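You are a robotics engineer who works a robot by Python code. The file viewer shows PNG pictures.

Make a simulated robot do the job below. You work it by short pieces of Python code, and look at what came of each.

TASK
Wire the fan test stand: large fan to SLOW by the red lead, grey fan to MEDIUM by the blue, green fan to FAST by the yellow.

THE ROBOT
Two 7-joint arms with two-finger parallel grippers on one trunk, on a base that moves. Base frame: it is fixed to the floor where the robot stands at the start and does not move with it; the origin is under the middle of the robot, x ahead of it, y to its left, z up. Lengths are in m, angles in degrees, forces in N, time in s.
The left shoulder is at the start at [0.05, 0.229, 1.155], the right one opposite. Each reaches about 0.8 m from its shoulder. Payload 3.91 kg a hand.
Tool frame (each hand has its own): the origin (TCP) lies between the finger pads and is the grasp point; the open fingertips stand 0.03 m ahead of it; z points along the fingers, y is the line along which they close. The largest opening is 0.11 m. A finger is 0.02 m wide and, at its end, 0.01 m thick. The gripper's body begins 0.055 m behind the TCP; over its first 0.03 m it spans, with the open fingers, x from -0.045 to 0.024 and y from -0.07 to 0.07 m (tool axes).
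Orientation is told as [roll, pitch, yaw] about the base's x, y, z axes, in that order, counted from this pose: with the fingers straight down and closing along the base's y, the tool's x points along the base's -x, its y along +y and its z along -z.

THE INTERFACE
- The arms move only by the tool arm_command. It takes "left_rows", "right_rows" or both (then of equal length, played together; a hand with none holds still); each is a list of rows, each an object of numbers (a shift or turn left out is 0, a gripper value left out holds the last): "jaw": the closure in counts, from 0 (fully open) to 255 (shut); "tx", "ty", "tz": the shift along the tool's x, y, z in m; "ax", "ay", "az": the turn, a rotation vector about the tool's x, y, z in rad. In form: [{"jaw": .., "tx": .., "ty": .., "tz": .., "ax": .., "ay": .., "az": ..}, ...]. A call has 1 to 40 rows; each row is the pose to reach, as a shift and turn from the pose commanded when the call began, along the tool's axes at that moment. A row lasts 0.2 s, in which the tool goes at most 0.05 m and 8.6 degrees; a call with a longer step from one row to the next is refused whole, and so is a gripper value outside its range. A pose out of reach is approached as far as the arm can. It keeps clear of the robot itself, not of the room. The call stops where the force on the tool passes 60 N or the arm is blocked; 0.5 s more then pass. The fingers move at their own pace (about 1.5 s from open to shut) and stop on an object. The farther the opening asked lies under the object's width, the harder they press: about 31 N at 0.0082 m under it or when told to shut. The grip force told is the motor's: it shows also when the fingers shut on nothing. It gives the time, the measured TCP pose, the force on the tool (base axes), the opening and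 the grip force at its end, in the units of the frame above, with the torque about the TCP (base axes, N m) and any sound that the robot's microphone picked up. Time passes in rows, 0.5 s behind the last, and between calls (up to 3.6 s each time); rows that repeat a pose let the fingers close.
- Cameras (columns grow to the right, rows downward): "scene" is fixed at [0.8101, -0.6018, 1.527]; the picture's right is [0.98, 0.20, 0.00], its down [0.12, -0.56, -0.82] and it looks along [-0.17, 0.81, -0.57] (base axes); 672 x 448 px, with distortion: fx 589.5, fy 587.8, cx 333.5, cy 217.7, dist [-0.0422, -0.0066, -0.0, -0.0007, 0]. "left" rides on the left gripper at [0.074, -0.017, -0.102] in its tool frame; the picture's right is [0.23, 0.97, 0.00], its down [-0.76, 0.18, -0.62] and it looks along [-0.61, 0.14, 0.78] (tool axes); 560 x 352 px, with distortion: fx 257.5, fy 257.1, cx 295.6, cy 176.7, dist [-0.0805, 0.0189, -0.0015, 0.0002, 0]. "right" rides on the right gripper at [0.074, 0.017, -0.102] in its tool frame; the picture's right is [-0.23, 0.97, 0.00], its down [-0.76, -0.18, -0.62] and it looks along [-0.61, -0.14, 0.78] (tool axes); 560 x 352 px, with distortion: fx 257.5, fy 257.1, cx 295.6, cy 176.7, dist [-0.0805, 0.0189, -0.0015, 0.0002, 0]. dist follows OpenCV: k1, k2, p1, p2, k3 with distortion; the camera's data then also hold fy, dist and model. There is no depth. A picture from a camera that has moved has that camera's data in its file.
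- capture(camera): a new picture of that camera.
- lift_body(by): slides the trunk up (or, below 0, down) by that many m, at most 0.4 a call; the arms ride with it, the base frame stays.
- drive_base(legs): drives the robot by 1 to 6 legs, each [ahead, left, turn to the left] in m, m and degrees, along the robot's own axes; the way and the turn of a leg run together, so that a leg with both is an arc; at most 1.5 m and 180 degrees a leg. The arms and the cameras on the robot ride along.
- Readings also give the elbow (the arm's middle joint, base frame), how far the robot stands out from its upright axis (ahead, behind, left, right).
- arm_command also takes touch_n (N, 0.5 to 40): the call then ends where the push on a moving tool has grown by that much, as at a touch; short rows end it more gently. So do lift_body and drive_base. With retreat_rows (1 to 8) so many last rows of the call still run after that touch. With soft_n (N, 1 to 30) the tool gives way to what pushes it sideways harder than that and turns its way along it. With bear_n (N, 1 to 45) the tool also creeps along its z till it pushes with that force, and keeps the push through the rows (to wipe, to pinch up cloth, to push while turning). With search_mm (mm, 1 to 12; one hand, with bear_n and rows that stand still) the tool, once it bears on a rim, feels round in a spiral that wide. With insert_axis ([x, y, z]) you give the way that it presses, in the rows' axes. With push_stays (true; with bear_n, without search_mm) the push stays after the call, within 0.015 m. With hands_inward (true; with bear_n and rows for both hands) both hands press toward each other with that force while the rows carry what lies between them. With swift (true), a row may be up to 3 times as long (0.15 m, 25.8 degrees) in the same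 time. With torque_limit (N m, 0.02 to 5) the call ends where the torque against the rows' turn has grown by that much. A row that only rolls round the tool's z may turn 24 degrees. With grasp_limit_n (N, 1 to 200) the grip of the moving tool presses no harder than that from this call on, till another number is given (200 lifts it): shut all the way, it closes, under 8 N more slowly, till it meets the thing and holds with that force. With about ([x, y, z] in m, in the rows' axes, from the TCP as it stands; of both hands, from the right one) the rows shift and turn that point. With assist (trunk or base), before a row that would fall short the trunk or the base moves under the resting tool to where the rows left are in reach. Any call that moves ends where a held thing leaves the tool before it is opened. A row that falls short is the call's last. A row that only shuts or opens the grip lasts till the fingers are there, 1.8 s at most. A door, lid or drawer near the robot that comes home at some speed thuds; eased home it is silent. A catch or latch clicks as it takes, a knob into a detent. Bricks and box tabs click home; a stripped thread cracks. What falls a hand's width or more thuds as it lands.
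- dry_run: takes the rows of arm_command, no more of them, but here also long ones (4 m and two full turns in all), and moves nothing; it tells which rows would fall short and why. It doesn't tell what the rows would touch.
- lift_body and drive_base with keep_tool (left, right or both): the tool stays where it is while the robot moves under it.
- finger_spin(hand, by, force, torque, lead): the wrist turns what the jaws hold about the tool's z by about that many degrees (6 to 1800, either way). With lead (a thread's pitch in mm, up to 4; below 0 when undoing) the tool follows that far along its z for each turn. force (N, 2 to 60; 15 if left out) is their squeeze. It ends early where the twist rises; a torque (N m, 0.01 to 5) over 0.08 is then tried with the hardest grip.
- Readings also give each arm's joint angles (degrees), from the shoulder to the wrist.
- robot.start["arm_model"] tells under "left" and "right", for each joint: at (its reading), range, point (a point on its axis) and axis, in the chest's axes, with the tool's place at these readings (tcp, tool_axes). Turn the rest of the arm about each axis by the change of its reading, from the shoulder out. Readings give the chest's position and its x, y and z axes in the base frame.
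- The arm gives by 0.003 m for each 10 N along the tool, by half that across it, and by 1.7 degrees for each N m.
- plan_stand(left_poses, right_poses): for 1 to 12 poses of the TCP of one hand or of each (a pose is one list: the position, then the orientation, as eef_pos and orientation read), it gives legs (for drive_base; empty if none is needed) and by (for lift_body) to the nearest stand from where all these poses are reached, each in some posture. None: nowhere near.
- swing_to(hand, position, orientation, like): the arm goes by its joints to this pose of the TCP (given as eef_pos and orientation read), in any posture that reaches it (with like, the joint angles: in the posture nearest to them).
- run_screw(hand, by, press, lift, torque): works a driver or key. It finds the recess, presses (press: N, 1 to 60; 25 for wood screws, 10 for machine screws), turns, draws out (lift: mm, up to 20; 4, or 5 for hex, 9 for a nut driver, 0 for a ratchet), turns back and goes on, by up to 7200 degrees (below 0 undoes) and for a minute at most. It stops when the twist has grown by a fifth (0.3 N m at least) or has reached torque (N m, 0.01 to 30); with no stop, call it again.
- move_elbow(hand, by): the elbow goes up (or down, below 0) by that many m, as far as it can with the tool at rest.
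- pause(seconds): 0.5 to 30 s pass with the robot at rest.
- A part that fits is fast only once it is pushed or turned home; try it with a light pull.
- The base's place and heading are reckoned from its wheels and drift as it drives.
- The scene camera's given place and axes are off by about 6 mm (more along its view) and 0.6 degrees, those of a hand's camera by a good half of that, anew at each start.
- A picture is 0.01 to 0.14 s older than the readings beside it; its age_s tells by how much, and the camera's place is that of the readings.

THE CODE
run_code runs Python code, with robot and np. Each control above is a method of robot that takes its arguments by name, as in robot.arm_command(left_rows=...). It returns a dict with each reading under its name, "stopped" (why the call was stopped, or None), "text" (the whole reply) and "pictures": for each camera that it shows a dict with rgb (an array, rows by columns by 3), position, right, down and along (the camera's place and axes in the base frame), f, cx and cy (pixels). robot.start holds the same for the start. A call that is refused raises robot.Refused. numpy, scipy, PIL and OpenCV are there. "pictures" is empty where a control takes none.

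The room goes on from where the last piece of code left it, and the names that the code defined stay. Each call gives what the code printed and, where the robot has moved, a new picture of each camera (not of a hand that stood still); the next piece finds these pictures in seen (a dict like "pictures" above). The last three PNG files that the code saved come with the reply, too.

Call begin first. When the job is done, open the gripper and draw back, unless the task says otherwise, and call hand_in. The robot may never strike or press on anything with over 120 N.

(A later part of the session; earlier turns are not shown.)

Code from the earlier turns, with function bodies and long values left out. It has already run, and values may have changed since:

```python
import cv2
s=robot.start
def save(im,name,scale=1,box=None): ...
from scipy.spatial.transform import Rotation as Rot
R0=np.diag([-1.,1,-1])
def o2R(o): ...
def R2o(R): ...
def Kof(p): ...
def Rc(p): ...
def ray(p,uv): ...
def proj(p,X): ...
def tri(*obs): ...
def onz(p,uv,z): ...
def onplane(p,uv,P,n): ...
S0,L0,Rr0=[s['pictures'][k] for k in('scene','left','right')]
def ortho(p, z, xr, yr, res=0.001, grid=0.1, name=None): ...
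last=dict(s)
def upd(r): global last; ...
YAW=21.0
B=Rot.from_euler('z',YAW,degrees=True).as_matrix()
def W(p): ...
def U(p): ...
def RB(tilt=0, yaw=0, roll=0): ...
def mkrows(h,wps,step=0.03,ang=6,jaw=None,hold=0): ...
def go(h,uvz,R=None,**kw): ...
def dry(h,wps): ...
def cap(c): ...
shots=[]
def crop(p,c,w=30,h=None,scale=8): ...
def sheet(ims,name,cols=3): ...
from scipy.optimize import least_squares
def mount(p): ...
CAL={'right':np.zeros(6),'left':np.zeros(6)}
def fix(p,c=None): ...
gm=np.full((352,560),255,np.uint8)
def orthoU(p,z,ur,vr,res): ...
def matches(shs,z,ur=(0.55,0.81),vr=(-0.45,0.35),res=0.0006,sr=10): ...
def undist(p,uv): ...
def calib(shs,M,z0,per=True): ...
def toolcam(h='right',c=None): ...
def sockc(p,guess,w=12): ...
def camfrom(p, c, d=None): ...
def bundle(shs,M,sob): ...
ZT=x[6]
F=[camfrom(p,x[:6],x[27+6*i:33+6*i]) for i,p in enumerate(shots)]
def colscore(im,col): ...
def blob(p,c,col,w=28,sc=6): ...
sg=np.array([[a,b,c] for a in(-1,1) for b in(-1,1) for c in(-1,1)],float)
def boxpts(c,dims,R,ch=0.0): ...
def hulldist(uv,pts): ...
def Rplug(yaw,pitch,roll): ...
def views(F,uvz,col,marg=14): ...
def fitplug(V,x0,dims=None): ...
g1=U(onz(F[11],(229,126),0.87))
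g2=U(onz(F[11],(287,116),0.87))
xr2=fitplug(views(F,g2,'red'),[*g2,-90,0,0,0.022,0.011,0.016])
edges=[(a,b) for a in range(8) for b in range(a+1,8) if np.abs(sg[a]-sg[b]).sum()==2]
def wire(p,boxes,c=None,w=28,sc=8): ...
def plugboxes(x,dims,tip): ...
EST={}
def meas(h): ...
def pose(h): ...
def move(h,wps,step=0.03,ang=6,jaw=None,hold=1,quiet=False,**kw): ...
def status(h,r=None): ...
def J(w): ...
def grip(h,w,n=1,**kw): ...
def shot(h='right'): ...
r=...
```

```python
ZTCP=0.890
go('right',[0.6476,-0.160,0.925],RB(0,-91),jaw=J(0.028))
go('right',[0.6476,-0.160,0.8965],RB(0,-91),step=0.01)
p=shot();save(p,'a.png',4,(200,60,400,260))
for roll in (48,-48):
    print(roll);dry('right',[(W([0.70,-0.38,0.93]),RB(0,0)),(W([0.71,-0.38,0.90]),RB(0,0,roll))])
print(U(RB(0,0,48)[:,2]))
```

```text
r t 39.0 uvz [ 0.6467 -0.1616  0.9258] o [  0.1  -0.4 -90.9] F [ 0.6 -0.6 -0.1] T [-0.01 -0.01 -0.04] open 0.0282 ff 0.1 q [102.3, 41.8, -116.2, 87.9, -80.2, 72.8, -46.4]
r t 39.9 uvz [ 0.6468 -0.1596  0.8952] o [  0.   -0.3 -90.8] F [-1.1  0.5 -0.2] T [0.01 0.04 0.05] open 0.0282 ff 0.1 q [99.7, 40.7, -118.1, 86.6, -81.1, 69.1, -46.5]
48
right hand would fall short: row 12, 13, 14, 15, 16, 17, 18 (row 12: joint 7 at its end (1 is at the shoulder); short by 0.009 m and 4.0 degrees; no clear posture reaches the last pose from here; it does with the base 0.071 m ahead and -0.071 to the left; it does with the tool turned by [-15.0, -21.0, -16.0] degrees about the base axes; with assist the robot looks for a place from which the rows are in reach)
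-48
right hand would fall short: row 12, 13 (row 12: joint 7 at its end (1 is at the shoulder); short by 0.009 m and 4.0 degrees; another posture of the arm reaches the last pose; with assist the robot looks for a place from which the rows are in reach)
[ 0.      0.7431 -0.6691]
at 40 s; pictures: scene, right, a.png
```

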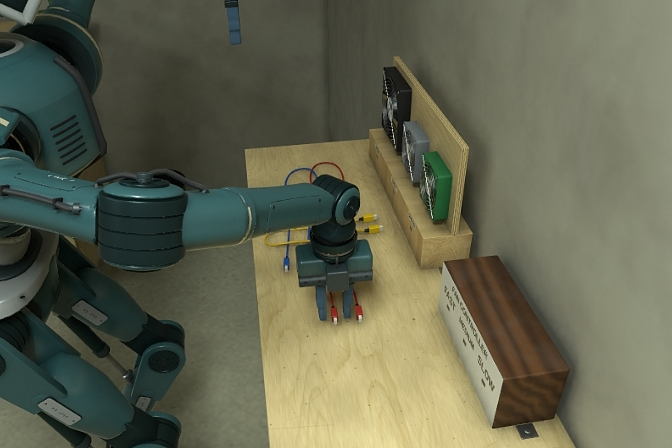

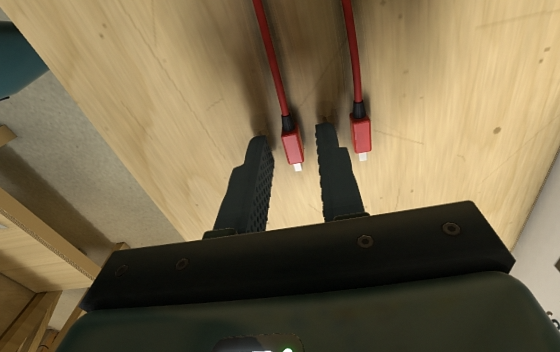

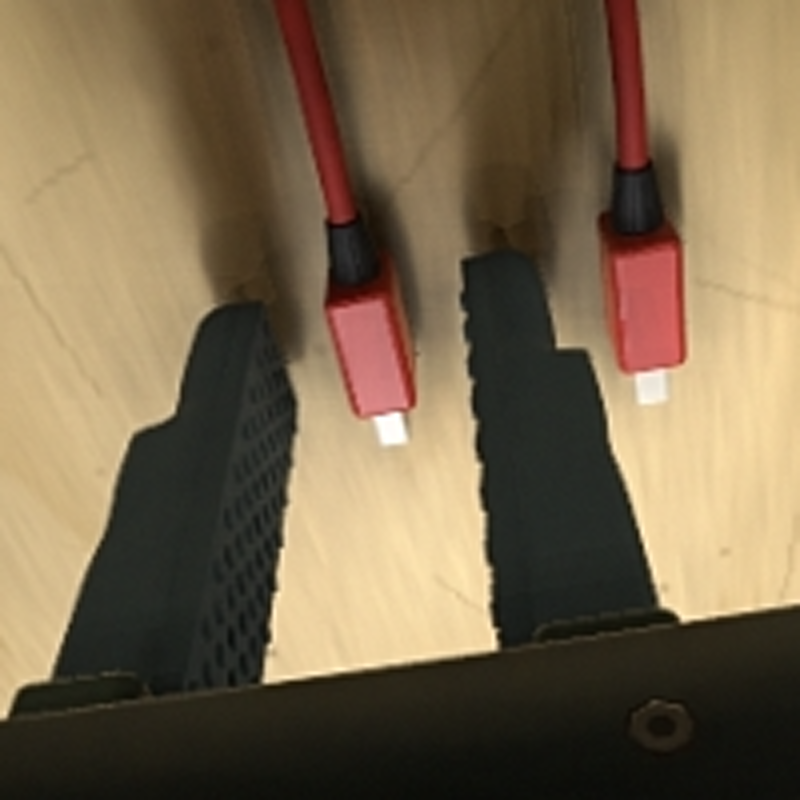

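```python
AM=s['arm_model']
def fk(h,q,chest=None):
    m=AM[h];R=np.eye(3);t=np.zeros(3);el=None
    for i in range(7):
        Ri=Rot.from_rotvec(np.array(m['axis'][i])*np.radians(q[i]-m['at'][i])).as_matrix();pt=np.array(m['point'][i])
        if i==3: el=R@pt+t
        t=R@(pt-Ri@pt)+t;R=R@Ri
    C=np.array(last['chest axes']).T;c=np.array(last['chest position']) if chest is None else chest
    return c+C@(R@np.array(m['tcp'])+t),C@R@np.array(m['tool_axes']).T,c+C@el
P,R,el=fk('right',last['right_joint angles']);print(U(P),R2o(R),el,last['right_elbow'],U(last['chest position']))
def ik(h,p,R,q0=None,chest=None,marg=4):
    q0=np.array(last[h+'_joint angles'] if q0 is None else q0,float);rg=np.array(AM[h]['range'])+[marg,-marg]
    def res(q):
        P,Rq,_=fk(h,q,chest);return np.r_[(P-p)*1000,Rot.from_matrix(R.T@Rq).as_rotvec()*200,(q-q0)*0.003]
    o=least_squares(res,np.clip(q0,rg[:,0]+.1,rg[:,1]-.1),bounds=(rg[:,0],rg[:,1]))
    return np.round(o.x),round(float(np.linalg.norm(o.fun[:6])),1)
for du in (0,0.07):
    ch=np.array(last['chest position'])+W([du,0,0]);print('du',du)
    for n,uvz,R in [('tipR',[0.70,-0.33,0.89],RB(0,0,48)),('tipR-45',[0.70,-0.33,0.89],RB(0,-45,48)),('tipR-90',[0.70,-0.33,0.89],RB(0,-90,48)),('tipL',[0.70,-0.2,0.89],RB(0,0,-48)),('tipL left',[0.72,0.1,0.89],RB(0,0,-48)),
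      ('slow',[0.785,-0.358,0.93],RB(30)),('fast',[0.785,-0.21,0.93],RB(30)),('green',[0.785,0.0,0.93],RB(30)),('grey',[0.785,0.135,0.93],RB(30)),('large',[0.785,0.27,0.93],RB(30))]:
        print(n,ik('right',W(uvz),R,chest=ch))
```

```text
[ 0.6485 -0.1607  0.8957] [  0.0731  -0.3096 -69.8933] [ 0.5192 -0.1595  1.1906] [0.5172, -0.1635, 1.1937] [0.1321 0.0821 1.1584]
du 0
tipR (array([  48.,   46.,  -24.,   56.,  -90.,   95., -168.]), 71.2)
tipR-45 (array([  67.,   67.,  -84.,   70.,  -47.,   44., -158.]), 0.0)
tipR-90 (array([  85.,   70., -109.,   95., -138.,   28.,  -32.]), 0.0)
tipL (array([  97.,   12., -136.,   62.,  -95.,   89., -131.]), 0.0)
tipL left (array([  76.,  -19.,  -90.,   31., -133.,  106., -135.]), 58.8)
slow (array([  90.,   51., -103.,   60.,  -90.,   48., -168.]), 4.6)
fast (array([ 100.,   39., -120.,   73.,  -95.,   45., -140.]), 0.0)
green (array([  99.,   12., -120.,   67.,  -98.,   51., -118.]), 0.0)
grey (array([  94.,  -11., -118.,   42.,  -92.,   56., -120.]), 0.0)
large (array([  81.,  -19.,  -90.,   36., -124.,   59., -118.]), 54.6)
du 0.07
tipR (array([  33.,   48.,   -9.,   68.,  -90.,  102., -168.]), 51.2)
tipR-45 (array([  76.,   80., -100.,   87.,  -42.,   36., -161.]), 0.0)
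tipR-90 (array([  88.,   82., -115.,  110., -149.,   30.,  -24.]), 0.0)
tipL (array([ 103.,   19., -138.,   85.,  -96.,   91., -117.]), 0.0)
tipL left (array([  80.,  -19., -105.,   40., -112.,  111., -124.]), 28.2)
slow (array([ 102.,   63., -119.,   81.,  -93.,   44., -159.]), 0.0)
fast (array([ 108.,   49., -127.,   94., -105.,   45., -126.]), 0.0)
green (array([ 105.,   18., -123.,   88., -106.,   53., -100.]), 0.0)
grey (array([ 101.,   -3., -120.,   69., -100.,   58.,  -99.]), 0.0)
large (array([  81.,  -19.,  -90.,   46., -127.,   70., -109.]), 25.4)
at 40 s; pictures: none, as the robot has not moved
```

```python
go('right',[0.6476,-0.160,0.898],RB(0,-91))
grip('right',0,grasp_limit_n=20)
go('right',[0.6476,-0.165,0.92],RB(0,-91),step=0.01)
def at(pt,off,R): return W(pt)-R@np.array(off)     # TCP so that tool point off lies at bench point pt
OFF=[0,0,0.03]
move('right',[(at([0.68,-0.36,0.89],OFF,RB(0,-65)),RB(0,-65))],step=0.015)
wps=[(at([0.68,-0.36,0.895],OFF,RB(0,-65,r_)),RB(0,-65,r_)) for r_ in (12,24,36,48)]
dry('right',wps);move('right',wps,ang=4)
```

```text
r t 40.5 uvz [ 0.648  -0.1608  0.8983] o [  0.1  -0.3 -90.8] F [-0.1 -0.7  0. ] T [0.01 0.02 0.01] open 0.0282 ff 0.0 q [99.8, 40.8, -118.1, 86.7, -81.1, 69.2, -46.5]
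r t 41.6 uvz [ 0.648  -0.1608  0.8984] o [  0.1  -0.3 -90.8] F [ 1.3 -0.2 -0.7] T [ 0.01  0.01 -0.01] open 0.0089 ff 19.3 q [99.8, 40.8, -118.1, 86.8, -81.1, 69.2, -46.5]
r t 42.8 uvz [ 0.6471 -0.1661  0.9192] o [  0.1  -0.3 -90.8] F [ 0.2 -0.2  0.5] T [-0.01 -0.02  0.03] open 0.0089 ff 19.2 q [102.0, 42.0, -117.1, 87.4, -80.0, 71.9, -47.3]
r t 46.1 uvz [ 0.6805 -0.3602  0.9202] o [ -0.1   0.3 -65.3] F [0.  0.3 1.1] T [ 0.01 -0.03  0.01] open 0.0089 ff 19.4 q [96.8, 51.7, -113.8, 61.2, -76.8, 76.3, -107.7]
every row is in reach
r t 49.7 uvz [ 0.6602 -0.3702  0.9158] o [ 48.3  -0.1 -64.9] F [-0.4  0.  -0.8] T [0.01 0.01 0.03] open 0.0089 ff 18.6 q [83.0, 80.7, -103.8, 88.3, -60.1, 25.5, -129.6]
at 50 s; pictures: scene, right
```

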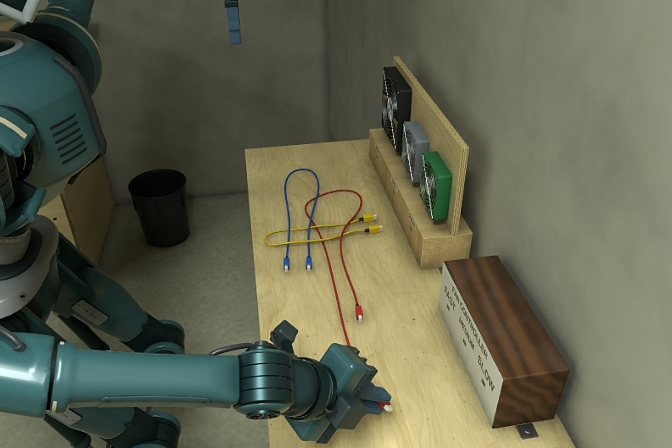

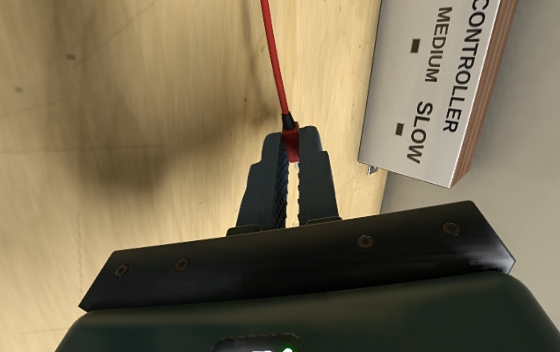

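```python
p0,R=pose('right');u0=U(p0)
go('right',[u0[0],u0[1],0.897],R,step=0.008)
r=go('right',[u0[0],u0[1],0.885],R,step=0.001,touch_n=3,hold=0)
pa=shot()
save(pa,'a.png',4,(200,60,400,260))
```

```text
r t 50.7 uvz [ 0.6583 -0.3693  0.8972] o [ 48.1  -0.1 -64.9] F [-0.3  0.6 -0.7] T [ 0.01 -0.01  0.02] open 0.0089 ff 19.4 q [80.0, 79.5, -103.5, 86.9, -57.0, 23.3, -133.2]
r t 53.0 uvz [ 0.6602 -0.3708  0.8909] o [ 48.1  -0.1 -64.9] F [ 0.4  0.7 -0.2] T [-0.    0.04  0.02] open 0.0089 ff 18.8 q [78.9, 79.1, -103.2, 86.4, -55.8, 22.8, -134.5]
STOPPED stopped in row 9 (right hand): the force on the tool changed by as much as was asked; the commanded pose now lies on the row's line, as far along as the tool got
  >> stopped in row 9 (right hand): the force on the tool changed by as much as was asked; the commanded pose now lies on the row's line, as far along as the tool got
at 53 s; pictures: scene, right, a.png
```

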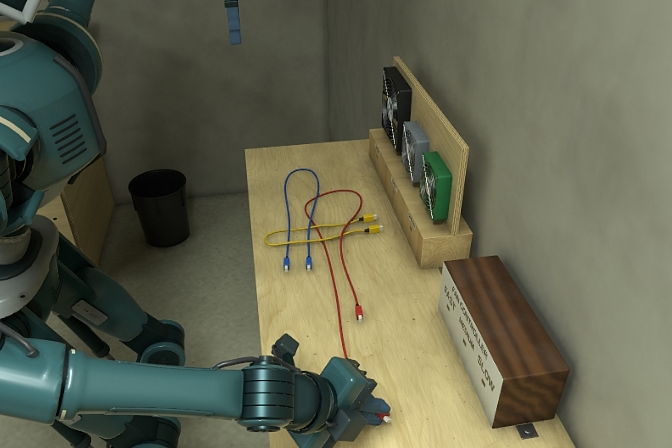

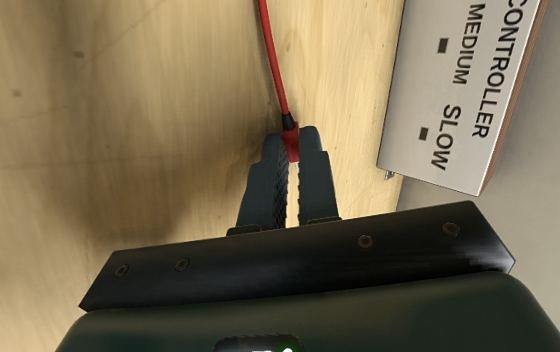

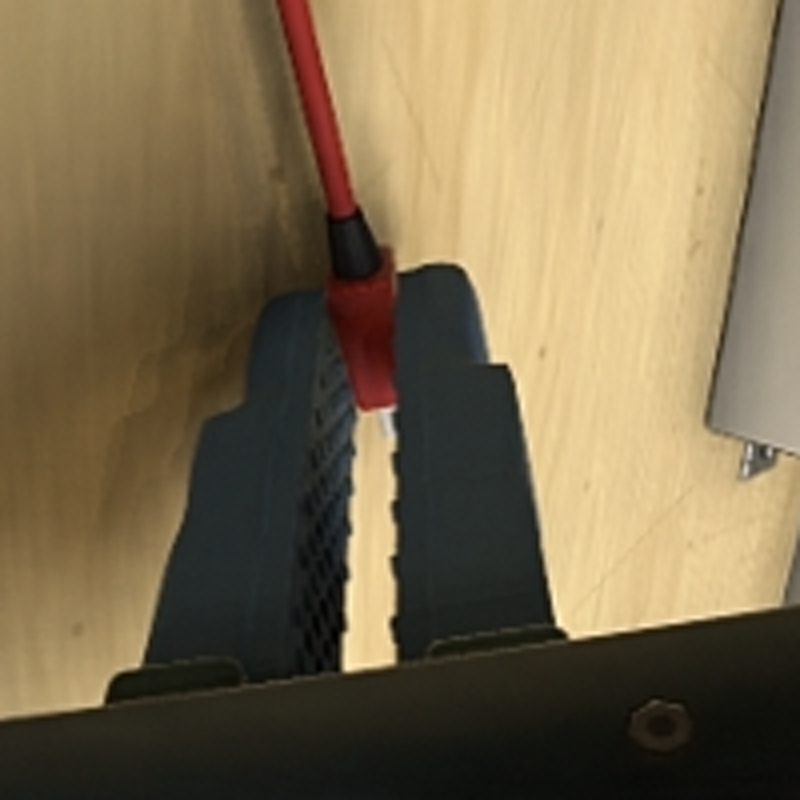

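```python
p0,R=pose('right');u0=U(p0)
go('right',[u0[0],u0[1],0.8935],R)
grip('right',0.0135)
pa=shot()
back=-U(R[:,2]);back[2]=0;back/=np.linalg.norm(back)
go('right',np.r_[u0[:2],0.8935]+back*0.02,R,step=0.003)
pb=shot()
go('right',np.r_[u0[:2],0.915]+back*0.03,R,step=0.01)
pc=shot()
sheet([crop(q,(295,135),45,45,5) for q in (pa,pb,pc)],'a.png')
```

```text
r t 53.4 uvz [ 0.6604 -0.3683  0.8934] o [ 48.1  -0.1 -64.9] F [ 0.5 -0.4  0.5] T [-0.04 -0.01  0.04] open 0.0089 ff 19.2 q [79.3, 79.2, -103.3, 86.7, -56.6, 22.9, -133.7]
r t 54.0 uvz [ 0.6604 -0.3683  0.8935] o [ 48.1  -0.1 -64.9] F [-0.4  0.6  0. ] T [ 0.   -0.02  0.01] open 0.013 ff 0.2 q [79.3, 79.2, -103.3, 86.7, -56.6, 22.9, -133.7]
r t 55.7 uvz [ 0.6411 -0.3792  0.8936] o [ 48.1  -0.1 -64.9] F [ 0.5 -0.1  0.4] T [-0.01  0.04  0.01] open 0.013 ff 0.1 q [78.1, 82.4, -102.5, 88.6, -54.7, 23.2, -136.7]
r t 56.8 uvz [ 0.6327 -0.3824  0.9147] o [ 48.1  -0.1 -64.9] F [-0.5  0.1 -0.4] T [-0.    0.02 -0.03] open 0.013 ff 0.1 q [80.3, 85.6, -101.2, 91.5, -58.6, 26.3, -132.8]
at 57 s; pictures: scene, right, a.png
```

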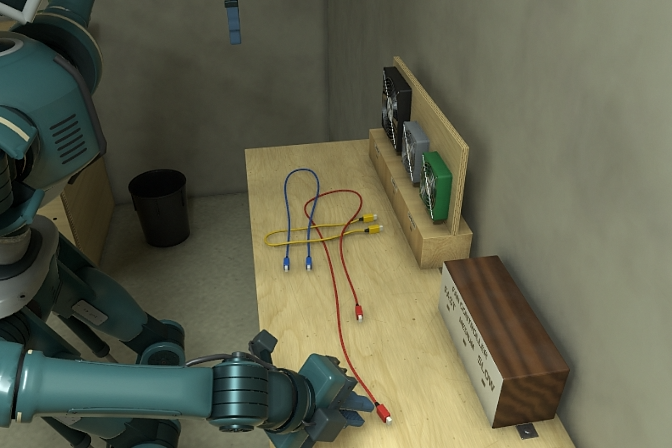

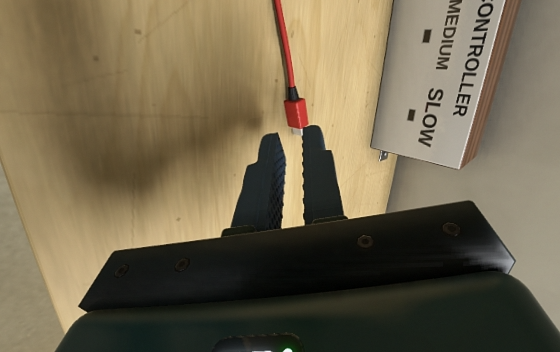

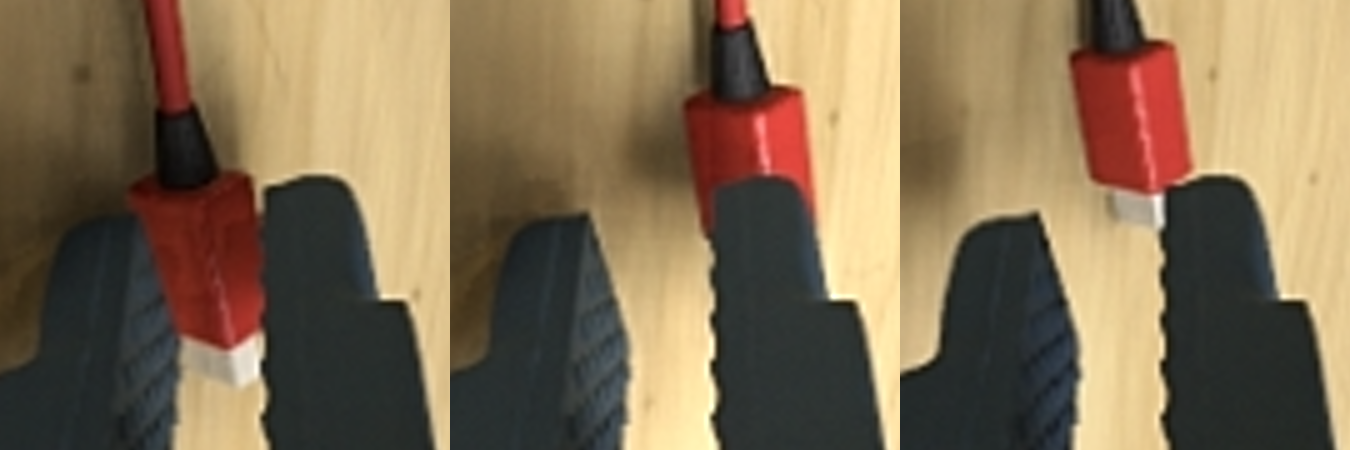

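```python
go('right',[0.66,-0.37,0.94],RB(0,-65,20),jaw=J(0.05))
go('right',[0.685,-0.385,0.915],RB(0,-65));p1=shot()
go('right',[0.675,-0.36,0.91],RB(30,-65));p2=shot()
sheet([crop(q,tuple(np.round(proj(q,W([0.68,-0.36,0.866]))).astype(int)),45,45,6) for q in (p1,p2)],'a.png',2)
```

```text
r t 58.3 uvz [ 0.6602 -0.3699  0.9399] o [ 19.9   0.3 -65.2] F [ 0.2 -0.4 -0.1] T [ 0.02 -0.02 -0.01] open 0.0503 ff 0.0 q [91.7, 70.2, -99.9, 80.6, -82.3, 62.8, -106.2]
r t 59.8 uvz [ 0.6853 -0.3836  0.9149] o [ -0.2   0.1 -65.2] F [ 0.3 -0.   0.2] T [-0.02  0.02  0.  ] open 0.0503 ff 0.1 q [90.0, 51.4, -103.7, 54.3, -81.9, 79.2, -112.6]
r t 61.3 uvz [ 0.6769 -0.3599  0.9107] o [  0.2 -30.  -65.1] F [-0.1 -1.   0.1] T [-0.04  0.05 -0.01] open 0.0503 ff 0.2 q [94.7, 55.0, -113.6, 84.2, -116.3, 74.6, -77.5]
at 61 s; pictures: scene, right, a.png
```

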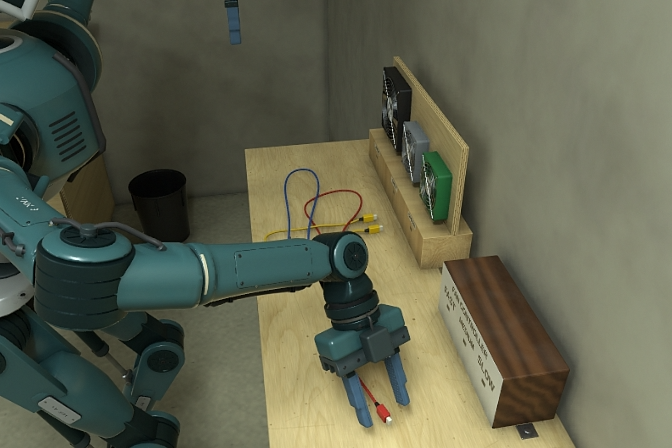

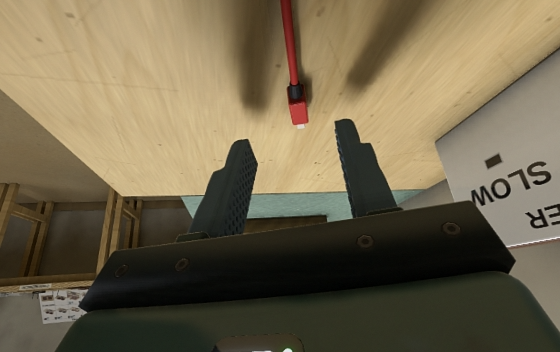

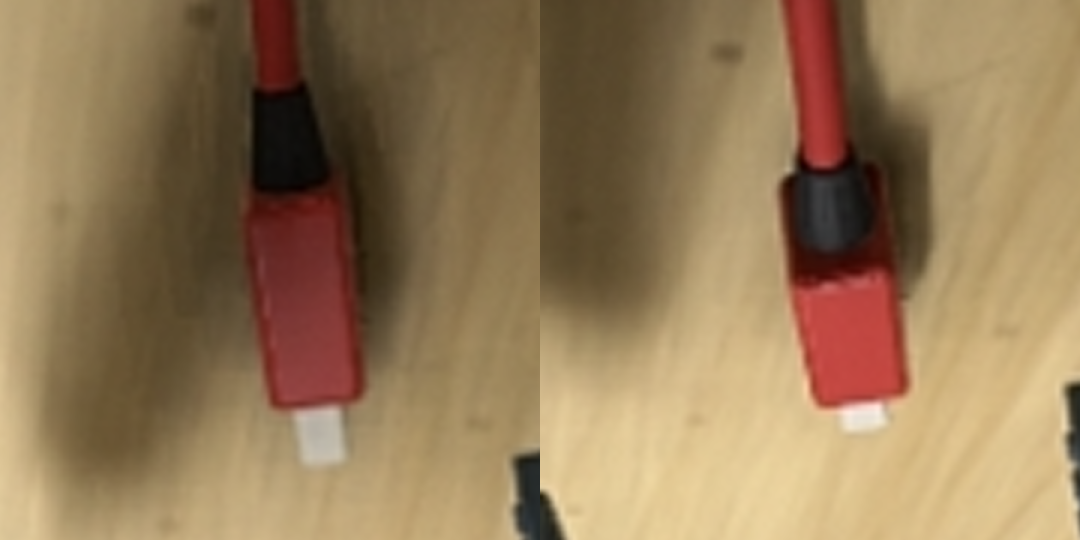

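```python
DIM=np.array([0.020,0.009,0.014])
def fitflat(V,x0,h=0.014,quiet=False):
    # plug resting on the bench: u,v,yaw free; h=height (0.014 on edge, 0.009 flat)
    dims=[0.020,0.023-h,h]
    def res(x):
        P=boxpts(W([x[0],x[1],ZT+h/2+x[3]]),dims,Rplug(x[2]*1000,0,0),0.001)
        return np.concatenate([hulldist(proj(p,P),b) for i,p,b in V]+[[x[3]/0.0002]])
    o=least_squares(res,[x0[0],x0[1],x0[2]/1000,0],loss='soft_l1',f_scale=0.4,x_scale=0.001)
    x=o.x.copy();x[2]*=1000
    if not quiet: print('h',h,'n',len(V),'rms',np.sqrt(np.mean(o.fun**2)).round(2),x)
    return x,np.sqrt(np.mean(o.fun**2))
def look(p,px,col,yaw0,name=None):
    b=blob(p,tuple(int(round(a)) for a in px),col);V=[(0,p,b)];g=U(onz(p,b.mean(0),ZT+0.006));out=[]
    for h in (0.014,0.009):
        x,e=fitflat(V,[g[0],g[1],yaw0],h);out.append((e,h,x))
    e,h,x=min(out,key=lambda t:t[0])
    if name:
        xx=[x[0],x[1],ZT+h/2+x[3],x[2],0,0]
        save(wire(p,plugboxes(xx,[0.02,0.023-h,h],(0.0065,0.0045,0.0095) if h>0.01 else (0.0065,0.0095,0.0045)),w=36,sc=8),name)
    return h,x
h,xa=look(p1,proj(p1,W([0.68,-0.36,0.866]))+[5,3],'red',-65,'a.png')
h,xb=look(p2,(298,112),'red',-65,'b.png')
```

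```text
h 0.014 n 1 rms 1.15 [  0.6836  -0.3609 -68.8762  -0.    ]
h 0.009 n 1 rms 2.9 [  0.6855  -0.3625 -69.2963  -0.0025]
h 0.014 n 1 rms 2.13 [  0.6829  -0.3597 -71.0157   0.    ]
h 0.009 n 1 rms 5.73 [  0.6921  -0.3841 -68.1733  -0.0126]
at 61 s; pictures: a.png, b.png
```

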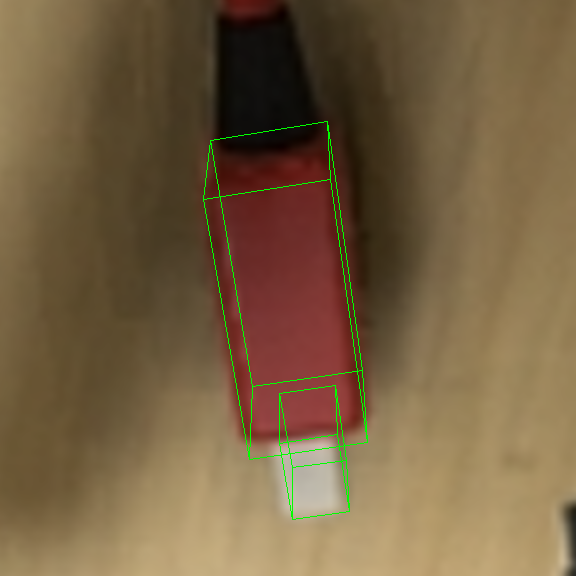

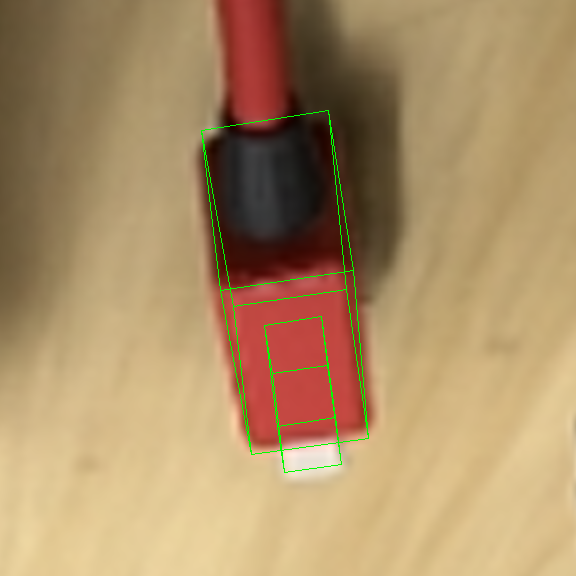

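```python
PW,PH=0.0095,0.0135
TZ=0.860   # bench as the fingertips feel it (tip 0.03 ahead of the TCP)
def rollpath(phi):
    pts=[]
    for a in np.radians(np.linspace(0,phi,4)): pts.append([PH*np.sin(a),PH*np.cos(a)-PH])
    D=np.hypot(PW,PH);a0=np.arctan2(PW,PH);f=lambda a:np.array([D*np.sin(a-a0),D*np.cos(a-a0)])
    b=np.array(pts[-1])-f(np.radians(phi))
    for a in np.radians(np.linspace(phi,90,16))[1:]: pts.append(b+f(a))
    return np.array(pts)
def roll_setup(h,c,yaw,sgn,phi=15):
    R=RB(0,yaw,sgn*phi);y=np.radians(yaw);sd=sgn*np.array([np.sin(y),-np.cos(y),0])
    e=np.array([c[0],c[1],TZ])+sd*(PW/2-0.006*np.cos(np.radians(phi)))+[0,0,PH+0.006*np.sin(np.radians(phi))]
    T=U(at(e,OFF,R));return R,sd,T
R,sd,T=roll_setup('right',(0.6833,-0.3603),-69,1)
go('right',T+[0,0,0.02],R,jaw=255,grasp_limit_n=10,hold=3)
go('right',T+[0,0,0.004],R,step=0.008)
r=go('right',T+[0,0,-0.004],R,step=0.001,touch_n=2.5,hold=0);print(T)
r=upd(robot.pause(seconds=0.5));status('right');print(r['right_mean force'])
```

```text
r t 63.6 uvz [ 0.6778 -0.3632  0.9227] o [ 15.1   0.2 -69. ] F [-0.1 -0.8  0.4] T [ 0.    0.   -0.02] open 0.0185 ff 0.1 q [90.1, 63.7, -101.2, 74.3, -83.6, 64.6, -101.7]
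r t 64.6 uvz [ 0.6757 -0.3636  0.908 ] o [ 14.7  -0.3 -69. ] F [0.3 0.7 0.9] T [-0.01 -0.01  0.01] open 0.0001 ff 5.9 q [88.4, 63.3, -101.5, 74.0, -84.3, 62.7, -101.5]
r t 66.7 uvz [ 0.6766 -0.3637  0.9045] o [ 14.8  -0.2 -68.9] F [0.4 0.6 0. ] T [ 0.02  0.02 -0.01] open 0.0001 ff 5.5 q [87.9, 63.2, -101.5, 73.8, -84.3, 62.3, -101.6]
STOPPED stopped in row 8 (right hand): the force on the tool changed by as much as was asked; the commanded pose now lies on the row's line, as far along as the tool got
  >> stopped in row 8 (right hand): the force on the tool changed by as much as was asked; the commanded pose now lies on the row's line, as far along as the tool got
[ 0.677  -0.3627  0.904 ]
r t 67.2 uvz [ 0.6766 -0.3638  0.9045] o [ 14.8  -0.3 -68.9] F [0.1 0.5 1.6] T [-0.02  0.02  0.02] open 0.0001 ff 5.5 q [87.9, 63.2, -101.5, 73.8, -84.3, 62.3, -101.6]
[-0.29, 0.31, 0.37]
at 67 s; pictures: scene, right
```

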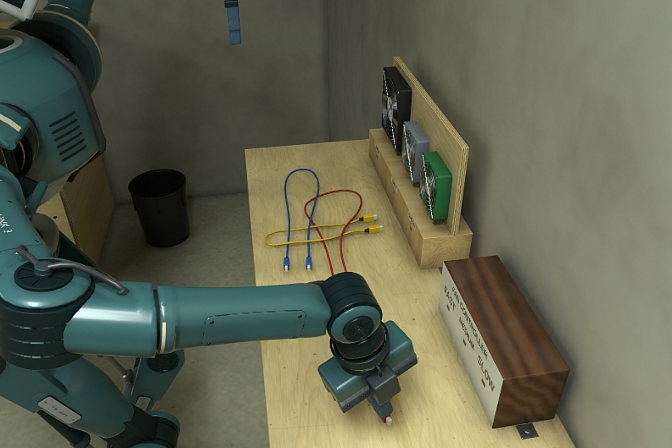

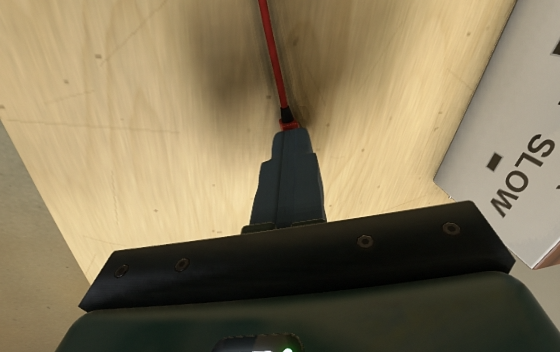

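```python
path=rollpath(15);print(path*1e3)
T0=U(pose('right')[0]);T0[2]=0.9045-0.0012
wp=[(W(T0+sd*a+[0,0,b]),R) for a,b in path]
ims=[]
for seg in (wp[:4],wp[4:9],wp[9:14],wp[14:]):
    r=move('right',seg,hold=1);ims.append(crop(shot(),(290,125),30,30,6));ims.append(crop(cap('scene'),(382,412),20,20,9))
sheet(ims[::2]+ims[1::2],'a.png',4)
```

```text
[[ 0.      0.    ]
 [ 1.1766 -0.0514]
 [ 2.3443 -0.2051]
 [ 3.4941 -0.46  ]
 [ 4.8665 -0.0237]
 [ 6.2717  0.2912]
 [ 7.6991  0.4826]
 [ 9.1376  0.5487]
 [10.5765  0.4893]
 [12.0047  0.3047]
 [13.4114 -0.0037]
 [14.7859 -0.4336]
 [16.1176 -0.9815]
 [17.3966 -1.6435]
 [18.613  -2.4144]
 [19.7575 -3.2884]
 [20.8215 -4.2589]
 [21.7969 -5.3183]
 [22.6763 -6.4588]]
r t 68.3 uvz [ 0.6735 -0.365   0.9026] o [ 15.2   0.1 -69. ] F [-1.2 -1.1  3.3] T [-0.08  0.01  0.01] open 0.0001 ff 5.3 q [87.6, 63.8, -101.3, 74.2, -84.0, 62.0, -101.9]
r t 69.7 uvz [ 0.6665 -0.3678  0.904 ] o [ 15.2   0.1 -68.9] F [0.3 0.1 2.4] T [ 0.02 -0.03  0.01] open 0.0001 ff 5.6 q [87.7, 65.3, -101.3, 75.9, -84.3, 62.0, -101.7]
r t 71.0 uvz [ 0.66   -0.3697  0.9029] o [ 15.1   0.2 -69. ] F [-2.7 -1.3  4.6] T [-0.06 -0.03 -0.06] open 0.0001 ff 5.2 q [87.5, 66.5, -101.3, 77.3, -84.7, 61.7, -101.4]
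r t 72.4 uvz [ 0.6553 -0.3716  0.8969] o [ 15.1   0.2 -68.9] F [ 0.8 -0.5  0. ] T [ 0.03 -0.01  0.  ] open 0.0001 ff 5.1 q [86.9, 67.1, -101.4, 77.8, -84.8, 60.9, -101.6]
at 72 s; pictures: scene, right, a.png
```

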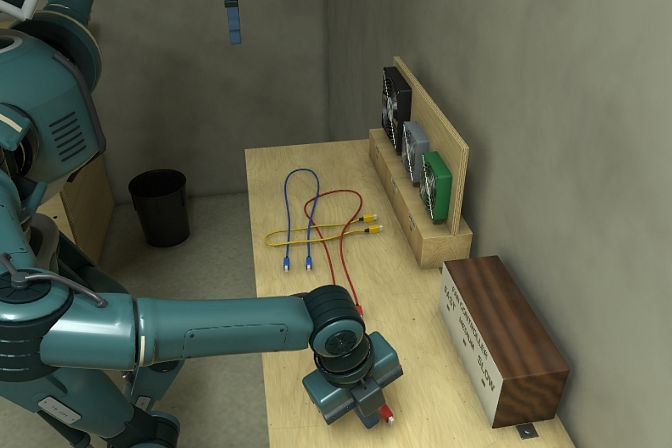

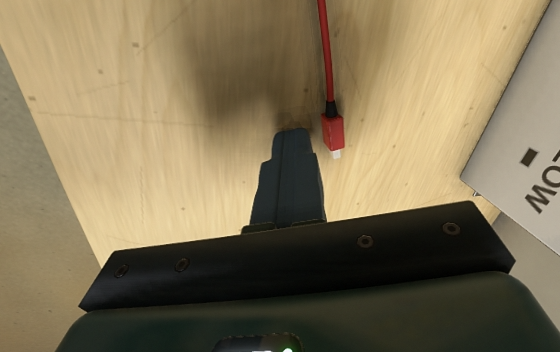

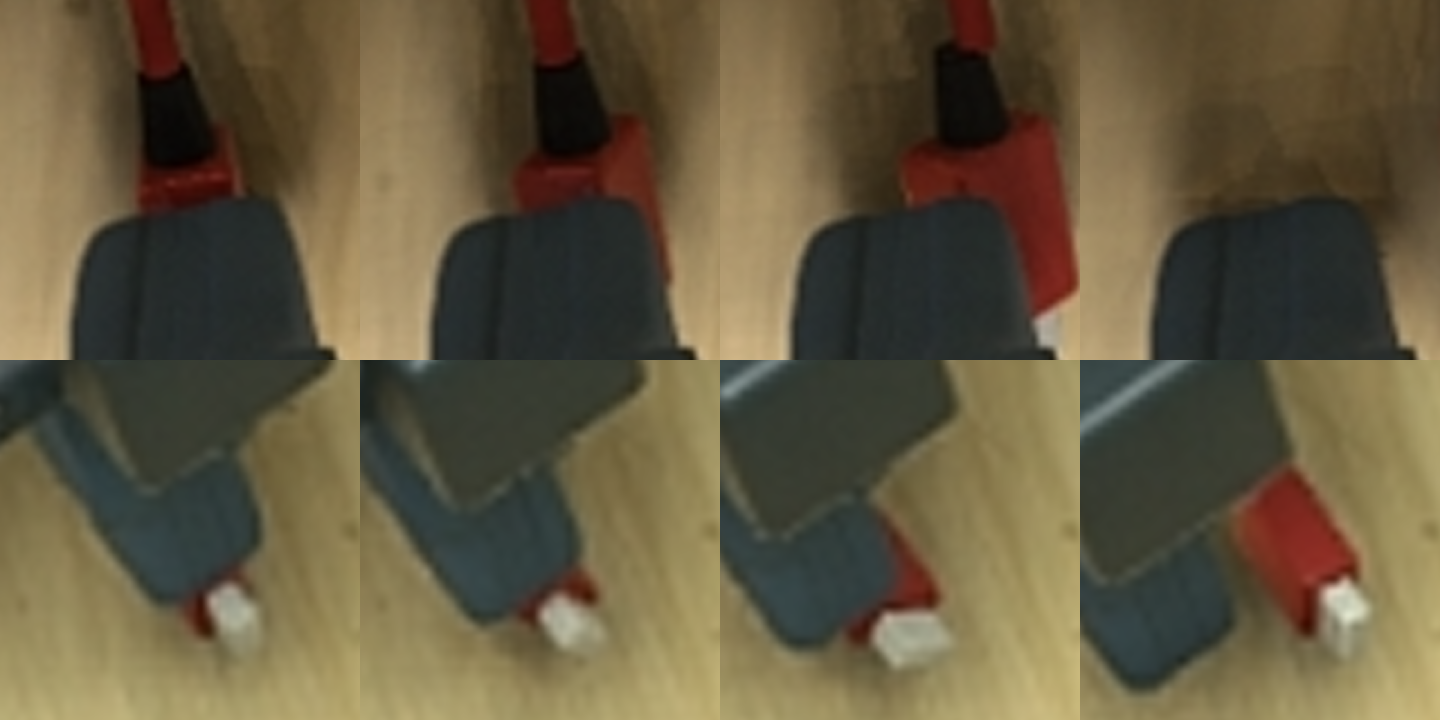

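```python
go('right',[0.64,-0.37,0.97],RB(20,-50),jaw=J(0.04),grasp_limit_n=200)
Ry=lambda a:Rot.from_euler('y',a,degrees=True).as_matrix()
Rx=lambda a:Rot.from_euler('x',a,degrees=True).as_matrix()
Rz=lambda a:Rot.from_euler('z',a,degrees=True).as_matrix()
# tool poses in the plug frame (x forward, y thin, z tall, origin body centre)
def Lgrip(flip): 
    R=Rz(180*flip)@R0; return np.array([0.0215,0,-0.0057])-R@OFF,R
TH=35
def Rgrip(sgn=1,th=None):
    th=th or TH
    R=Rx(90*sgn)@Ry(-th)@R0
    return np.array([0.008,0,0])+Rx(90*sgn)@np.array([0,0,-0.0005])-R@np.array([-0.01,0,0.03]),R
def comp(c,Rp,g): return c+Rp@g[0],Rp@g[1]
def marg(h,q):
    rg=np.array(AM[h]['range']);return np.minimum(q-rg[:,0],rg[:,1]-q).min()
ch=W([0.20,-0.30,1.157])
for flip in (0,1):
    for q0 in (last['left_joint angles'],[100,40,110,85,80,72,40],[100,40,110,85,80,72,120]):
        print('pick',flip,ik('left',*comp(W([0.683,-0.36,0.867]),Rplug(-69,0,0),Lgrip(flip)),q0=q0,chest=ch))
for yaw in (0,-30,-60):
  for pitch in (0,-25):
    for roll in (-45,-30):
        c=W([0.66,-0.30,0.98]);Rp=Rplug(yaw,pitch,roll)
        print(yaw,pitch,roll,'R',ik('right',*comp(c,Rp,Rgrip()),chest=ch),'L0',ik('left',*comp(c,Rp,Lgrip(0)),chest=ch),'L1',ik('left',*comp(c,Rp,Lgrip(1)),q0=[-20,131,40,100,-50,94,0],chest=ch))
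```

```text
r t 73.8 uvz [ 0.6403 -0.3694  0.9695] o [  0.  -20.1 -50.2] F [-1.  -0.8 -0.6] T [-0.   -0.01  0.  ] open 0.0398 ff 0.1 q [98.0, 67.4, -103.5, 92.3, -106.9, 79.0, -102.2]
pick 0 (array([ -62.,  143.,   53.,  120.,  -88.,   35., -168.]), 208.6)
pick 0 (array([ 82., -19., 143.,   6.,  57.,  91., 124.]), 137.4)
pick 0 (array([ 82., -19., 143.,   6.,  57.,  91., 124.]), 137.4)
pick 1 (array([-62., 143.,  53., 118., -81.,  35.,   4.]), 208.1)
pick 1 (array([ 94., -19., 143.,  84., 116.,  83., 168.]), 339.2)
pick 1 (array([ 94., -19., 143.,  84., 116.,  83., 168.]), 339.2)
0 0 -45 R (array([  75.,   42.,  -86.,  127., -143.,   53.,  -67.]), 0.0) L0 (array([ -62.,  143.,   51.,  106.,  -29.,   27., -154.]), 42.4) L1 (array([-62., 143.,  51., 106., -29.,  27.,  26.]), 42.5)
0 0 -30 R (array([  59.,   46.,  -76.,  127., -151.,   39.,  -64.]), 0.0) L0 (array([ -62.,  143.,   57.,  108.,  -53.,   36., -129.]), 58.9) L1 (array([-62., 143.,  57., 108., -53.,  36.,  51.]), 58.9)
0 -25 -45 R (array([  -3.,  -14.,  -15.,  130., -160.,   65., -168.]), 6.9) L0 (array([ -62.,  143.,   51.,  114.,  -76.,   11., -125.]), 16.8) L1 (array([-62., 143.,  51., 114., -76.,  11.,  55.]), 16.9)
0 -25 -30 R (array([  15.,   30.,  -39.,  127., -160.,   33., -113.]), 0.0) L0 (array([ -62.,  143.,   58.,  118.,  -97.,   29., -101.]), 33.1) L1 (array([-62., 143.,  58., 118., -97.,  29.,  79.]), 33.1)
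-30 0 -45 R (array([  77.,   25.,  -90.,  127., -157.,   89.,  -34.]), 0.0) L0 (array([ -62.,  143.,   55.,  104.,  -31.,   42., -168.]), 93.5) L1 (array([-62., 143.,  52., 102., -21.,  43.,  -1.]), 90.5)
-30 0 -30 R (array([ 130.,   -5., -143.,  130., -160.,   67.,   44.]), 6.9) L0 (array([ -62.,  143.,   57.,  105.,  -42.,   45., -164.]), 93.3) L1 (array([-62., 143.,  57., 105., -42.,  45.,  16.]), 93.4)
-30 -25 -45 R (array([ 108.,    2., -130.,  126., -160.,   95.,   -1.]), 0.0) L0 (array([ -62.,  143.,   55.,  111.,  -47.,   26., -168.]), 64.9) L1 (array([-62., 143.,  50., 105., -16.,  30., -23.]), 49.9)
-30 -25 -30 R (array([ 119.,  -13., -143.,  127., -160.,   94.,   29.]), 17.1) L0 (array([ -62.,  143.,   56.,  110.,  -52.,   29., -168.]), 44.8) L1 (array([-62., 143.,  56., 109., -51.,  29.,  11.]), 44.9)
-60 0 -45 R (array([  88.,    6.,  -99.,  113., -143.,  111.,   -4.]), 0.0) L0 (array([ -62.,  143.,   62.,  107.,  -44.,   52., -168.]), 158.0) L1 (array([-62., 143.,  55., 101., -26.,  55., -18.]), 141.3)
-60 0 -30 R (array([  90.,    6., -107.,  117., -155.,  111.,   10.]), 0.0) L0 (array([ -62.,  143.,   63.,  110.,  -54.,   51., -168.]), 139.3) L1 (array([-62., 143.,  59., 104., -41.,  53., -10.]), 130.6)
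-60 -25 -45 R (array([ 105.,  -13., -123.,  106., -130.,  111.,    6.]), 0.0) L0 (array([ -62.,  143.,   61.,  114.,  -58.,   34., -168.]), 141.0) L1 (array([-62., 143.,  52., 101., -16.,  47., -42.]), 100.4)
-60 -25 -30 R (array([ 107.,  -16., -132.,  110., -138.,  111.,   22.]), 0.0) L0 (array([ -62.,  143.,   61.,  115.,  -65.,   34., -168.]), 102.9) L1 (array([-62., 143.,  56., 104., -32.,  41., -29.]), 79.1)
at 74 s; pictures: scene, right
```

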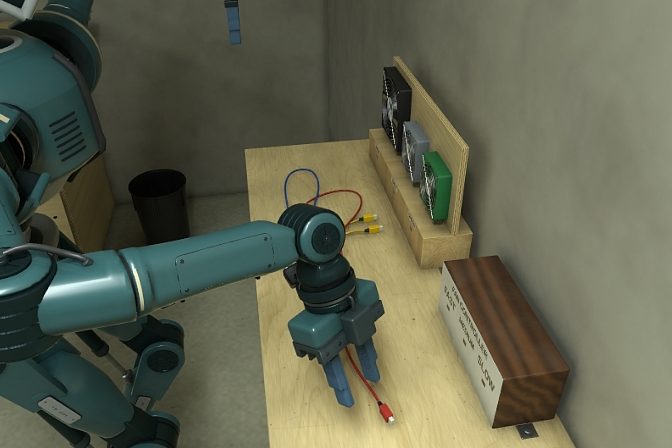

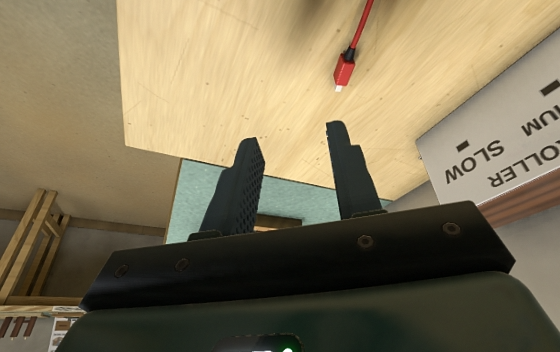

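```python
rng=np.random.default_rng(0)
def iks(h,p,R,chest=None,n=14,marg_=8):
    rg=np.array(AM[h]['range']);out=[]
    for i in range(n):
        q,e=ik(h,p,R,q0=rng.uniform(rg[:,0],rg[:,1]),chest=chest,marg=marg_)
        if e<1: out.append((q,U(fk(h,q,chest)[2])))
    return out
for flip in (0,1):
    for q,el in iks('left',*comp(W([0.683,-0.36,0.867]),Rplug(-69,0,0),Lgrip(flip)),chest=ch,n=24): print(flip,q,el)
```

```text
0 [  58.  -12.  -52.   62.   39. -107.  -15.] [ 0.5106 -0.1502  1.0085]
0 [  62.   -9.  -60.   62.   48. -103.  -11.] [ 0.5223 -0.1359  1.0234]
0 [ 68.  -6. -70.  62.  60. -98.  -7.] [ 0.5362 -0.1213  1.0486]
0 [  58.  -12.  -52.   62.   39. -107.  -15.] [ 0.5106 -0.1502  1.0085]
1 [  96.   -8. -117.   62.  -70.   69.   -4.] [ 0.5534 -0.131   1.1799]
1 [  58.  -12.  -52.   62. -141.  107.  -15.] [ 0.5106 -0.1502  1.0085]
1 [ 83.  -5. -94.  62. -95.  84.  -2.] [ 0.5542 -0.1171  1.1182]
1 [  91.   -6. -108.   62.  -80.   75.   -3.] [ 0.556  -0.1215  1.1562]
at 74 s; pictures: none, as the robot has not moved
```

```python
QL=[100,20,-115,85,-75,70,0];QR=[100,40,-115,85,-90,50,-110]
for uu,zz in ((0.68,0.97),):
 for dv in (0,-0.06):
  for yaw in (20,0,-25):
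   for roll in (-45,-30):
        c=W([uu,-0.30+dv,zz]);Rp=Rplug(yaw,0,roll)
        a=ik('right',*comp(c,Rp,Rgrip()),q0=QR,chest=ch);b=ik('left',*comp(c,Rp,Lgrip(1)),q0=QL,chest=ch)
        print(dv,yaw,roll,'R',a,U(fk('right',a[0],ch)[2]),'L1',b,U(fk('left',b[0],ch)[2]))
```

```text
0 20 -45 R (array([  92.,   44., -104.,  114., -106.,   23., -106.]), 0.0) [ 0.4874 -0.7297  1.1605] L1 (array([ 115.,   30., -130.,  104.,  -50.,   17.,   62.]), 0.0) [0.5048 0.0714 1.2621]
0 20 -30 R (array([  80.,   47.,  -96.,  111.,  -80.,   15., -132.]), 0.0) [ 0.4731 -0.7415  1.1158] L1 (array([ 110.,   27., -117.,   98.,  -68.,   41.,   81.]), 0.0) [0.5194 0.0546 1.2457]
0 0 -45 R (array([  79.,   41.,  -91.,  123., -143.,   47.,  -66.]), 0.0) [ 0.4934 -0.7166  1.1096] L1 (array([  96.,   33., -105.,   90.,  -50.,   45.,   38.]), 0.0) [0.5187 0.0823 1.1801]
0 0 -30 R (array([  60.,   45.,  -76.,  122., -150.,   36.,  -67.]), 0.0) [ 0.4551 -0.7339  1.0448] L1 (array([ 104.,   26., -110.,   88.,  -57.,   53.,   50.]), 0.0) [0.5292 0.0487 1.2198]
0 -25 -45 R (array([  82.,   28.,  -95.,  124., -156.,   77.,  -35.]), 0.0) [ 0.5308 -0.6562  1.1159] L1 (array([ 90.,  23., -97.,  69., -43.,  70.,  11.]), 0.0) [0.5424 0.0326 1.1546]
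0 -25 -30 R (array([ 118.,   11., -133.,  126., -160.,   63.,   19.]), 23.5) [ 0.5282 -0.573   1.2891] L1 (array([  98.,   19., -103.,   73.,  -52.,   70.,   20.]), 0.0) [0.5465 0.0123 1.1942]
-0.06 20 -45 R (array([  93.,   54., -106.,  116.,  -88.,   22., -128.]), 0.0) [ 0.4488 -0.7679  1.1619] L1 (array([ 100.,   27., -109.,  100.,  -84.,   30.,   90.]), 0.0) [0.5308 0.0536 1.2001]
-0.06 20 -30 R (array([  71.,   57.,  -86.,  112.,  -64.,   23., -152.]), 0.0) [ 0.4269 -0.7776  1.098 ] L1 (array([ 110.,   17., -117.,   92.,  -68.,   40.,   86.]), 0.0) [0.5359 0.0033 1.2517]
-0.06 0 -45 R (array([  81.,   53.,  -93.,  126., -138.,   40.,  -72.]), 0.0) [ 0.4509 -0.764   1.1244] L1 (array([  96.,   24., -104.,   86.,  -52.,   42.,   44.]), 0.0) [0.5392 0.0381 1.1826]
-0.06 0 -30 R (array([  62.,   57.,  -79.,  124., -142.,   27.,  -72.]), 0.0) [ 0.4164 -0.7778  1.0735] L1 (array([ 103.,   16., -109.,   82.,  -58.,   52.,   54.]), 0.0) [ 0.5462 -0.003   1.2189]
-0.06 -25 -45 R (array([  81.,   41.,  -95.,  130., -156.,   71.,  -39.]), 0.0) [ 0.4946 -0.7167  1.1167] L1 (array([ 89.,  14., -95.,  63., -45.,  69.,  14.]), 0.0) [ 0.5549 -0.0145  1.15  ]
-0.06 -25 -30 R (array([  23.,   30.,  -35.,  131., -160.,   66.,  -82.]), 21.2) [ 0.373  -0.6738  0.9111] L1 (array([  96.,    9., -101.,   66.,  -52.,   70.,   23.]), 0.0) [ 0.5574 -0.0411  1.1856]
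at 74 s; pictures: none, as the robot has not moved
```

```python
go('right',[0.56,-0.22,1.08],RB(20,-20))
Rl=RB(0,110);pl=W([0.52,0.30,1.15])
q,e=ik('left',pl,Rl,q0=QL);print(q,e)
try:
    r=upd(robot.swing_to(hand='left',position=[float(a) for a in pl],orientation=[float(a) for a in R2o(Rl)],like=[float(a) for a in q]));EST.pop('left',None);status('left',r)
except robot.Refused as ex: print('refused',ex)
```

```text
r t 75.8 uvz [ 0.5624 -0.2211  1.0792] o [ -0.1 -19.7 -19.9] F [0.7 0.1 0. ] T [-0.03  0.    0.03] open 0.0398 ff 0.0 q [110.4, 67.8, -95.0, 120.9, -95.2, 92.2, -107.9]
[ 127.   52. -103.  111.  -63.   98.  -12.] 0.0
l t 81.0 uvz [0.5205 0.2999 1.1501] o [ -0.2   0.1 109.9] F [ 0.2 -0.9 -0.7] T [ 0.   -0.02  0.01] open 0.1101 ff 0.2 q [125.9, 51.6, -100.6, 110.3, -63.3, 98.9, -11.5]
at 81 s; pictures: scene, right, left
```

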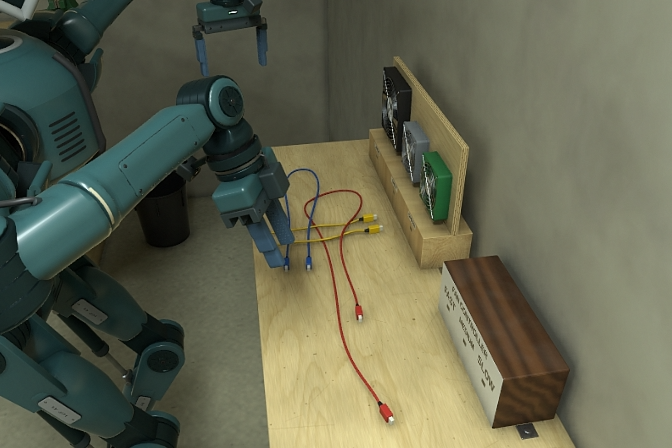

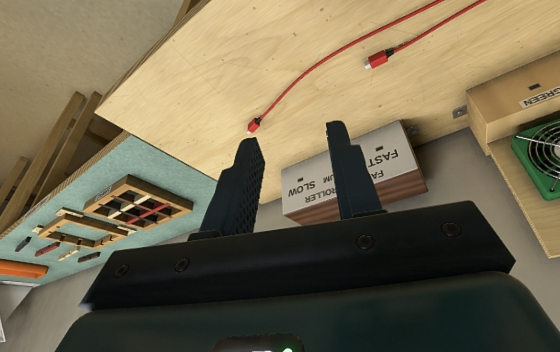

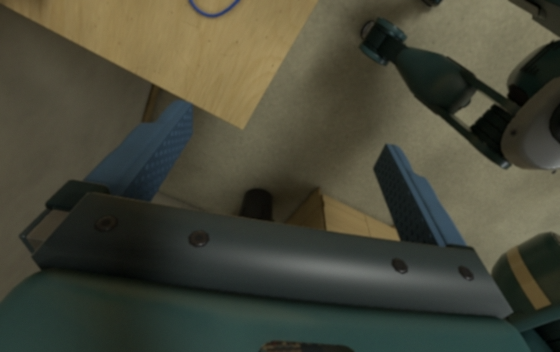

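```python
pl_=seen['left']
print('wheel',U(onz(pl_,(365,30),0.05)),U(onz(pl_,(400,55),0.05)),U(onz(pl_,(432,3),0.05)))
for px in [(279,86),(490,30),(78,231),(146,181),(300,120),(400,75)]: print('R0',px,U(onz(Rr0,px,0.04)))
for px in [(357,18),(165,49),(8,95)]: print('L0',px,U(onz(L0,px,0.04)))
save(Rr0,'a.png',2)
```

```text
wheel [0.2281 0.2237 0.05  ] [0.032  0.2115 0.05  ] [ 0.0706 -0.0047  0.05  ]
R0 (279, 86) [ 0.5854 -0.4803  0.04  ]
R0 (490, 30) [0.8848 0.4194 0.04  ]
R0 (78, 231) [ 0.583  -2.4147  0.04  ]
R0 (146, 181) [ 0.5859 -1.5133  0.04  ]
R0 (300, 120) [ 0.7872 -0.4959  0.04  ]
R0 (400, 75) [0.8544 0.0159 0.04  ]
L0 (357, 18) [0.5707 0.394  0.04  ]
L0 (165, 49) [ 0.5691 -0.4759  0.04  ]
L0 (8, 95) [ 0.6362 -1.4224  0.04  ]
at 81 s; pictures: a.png
```

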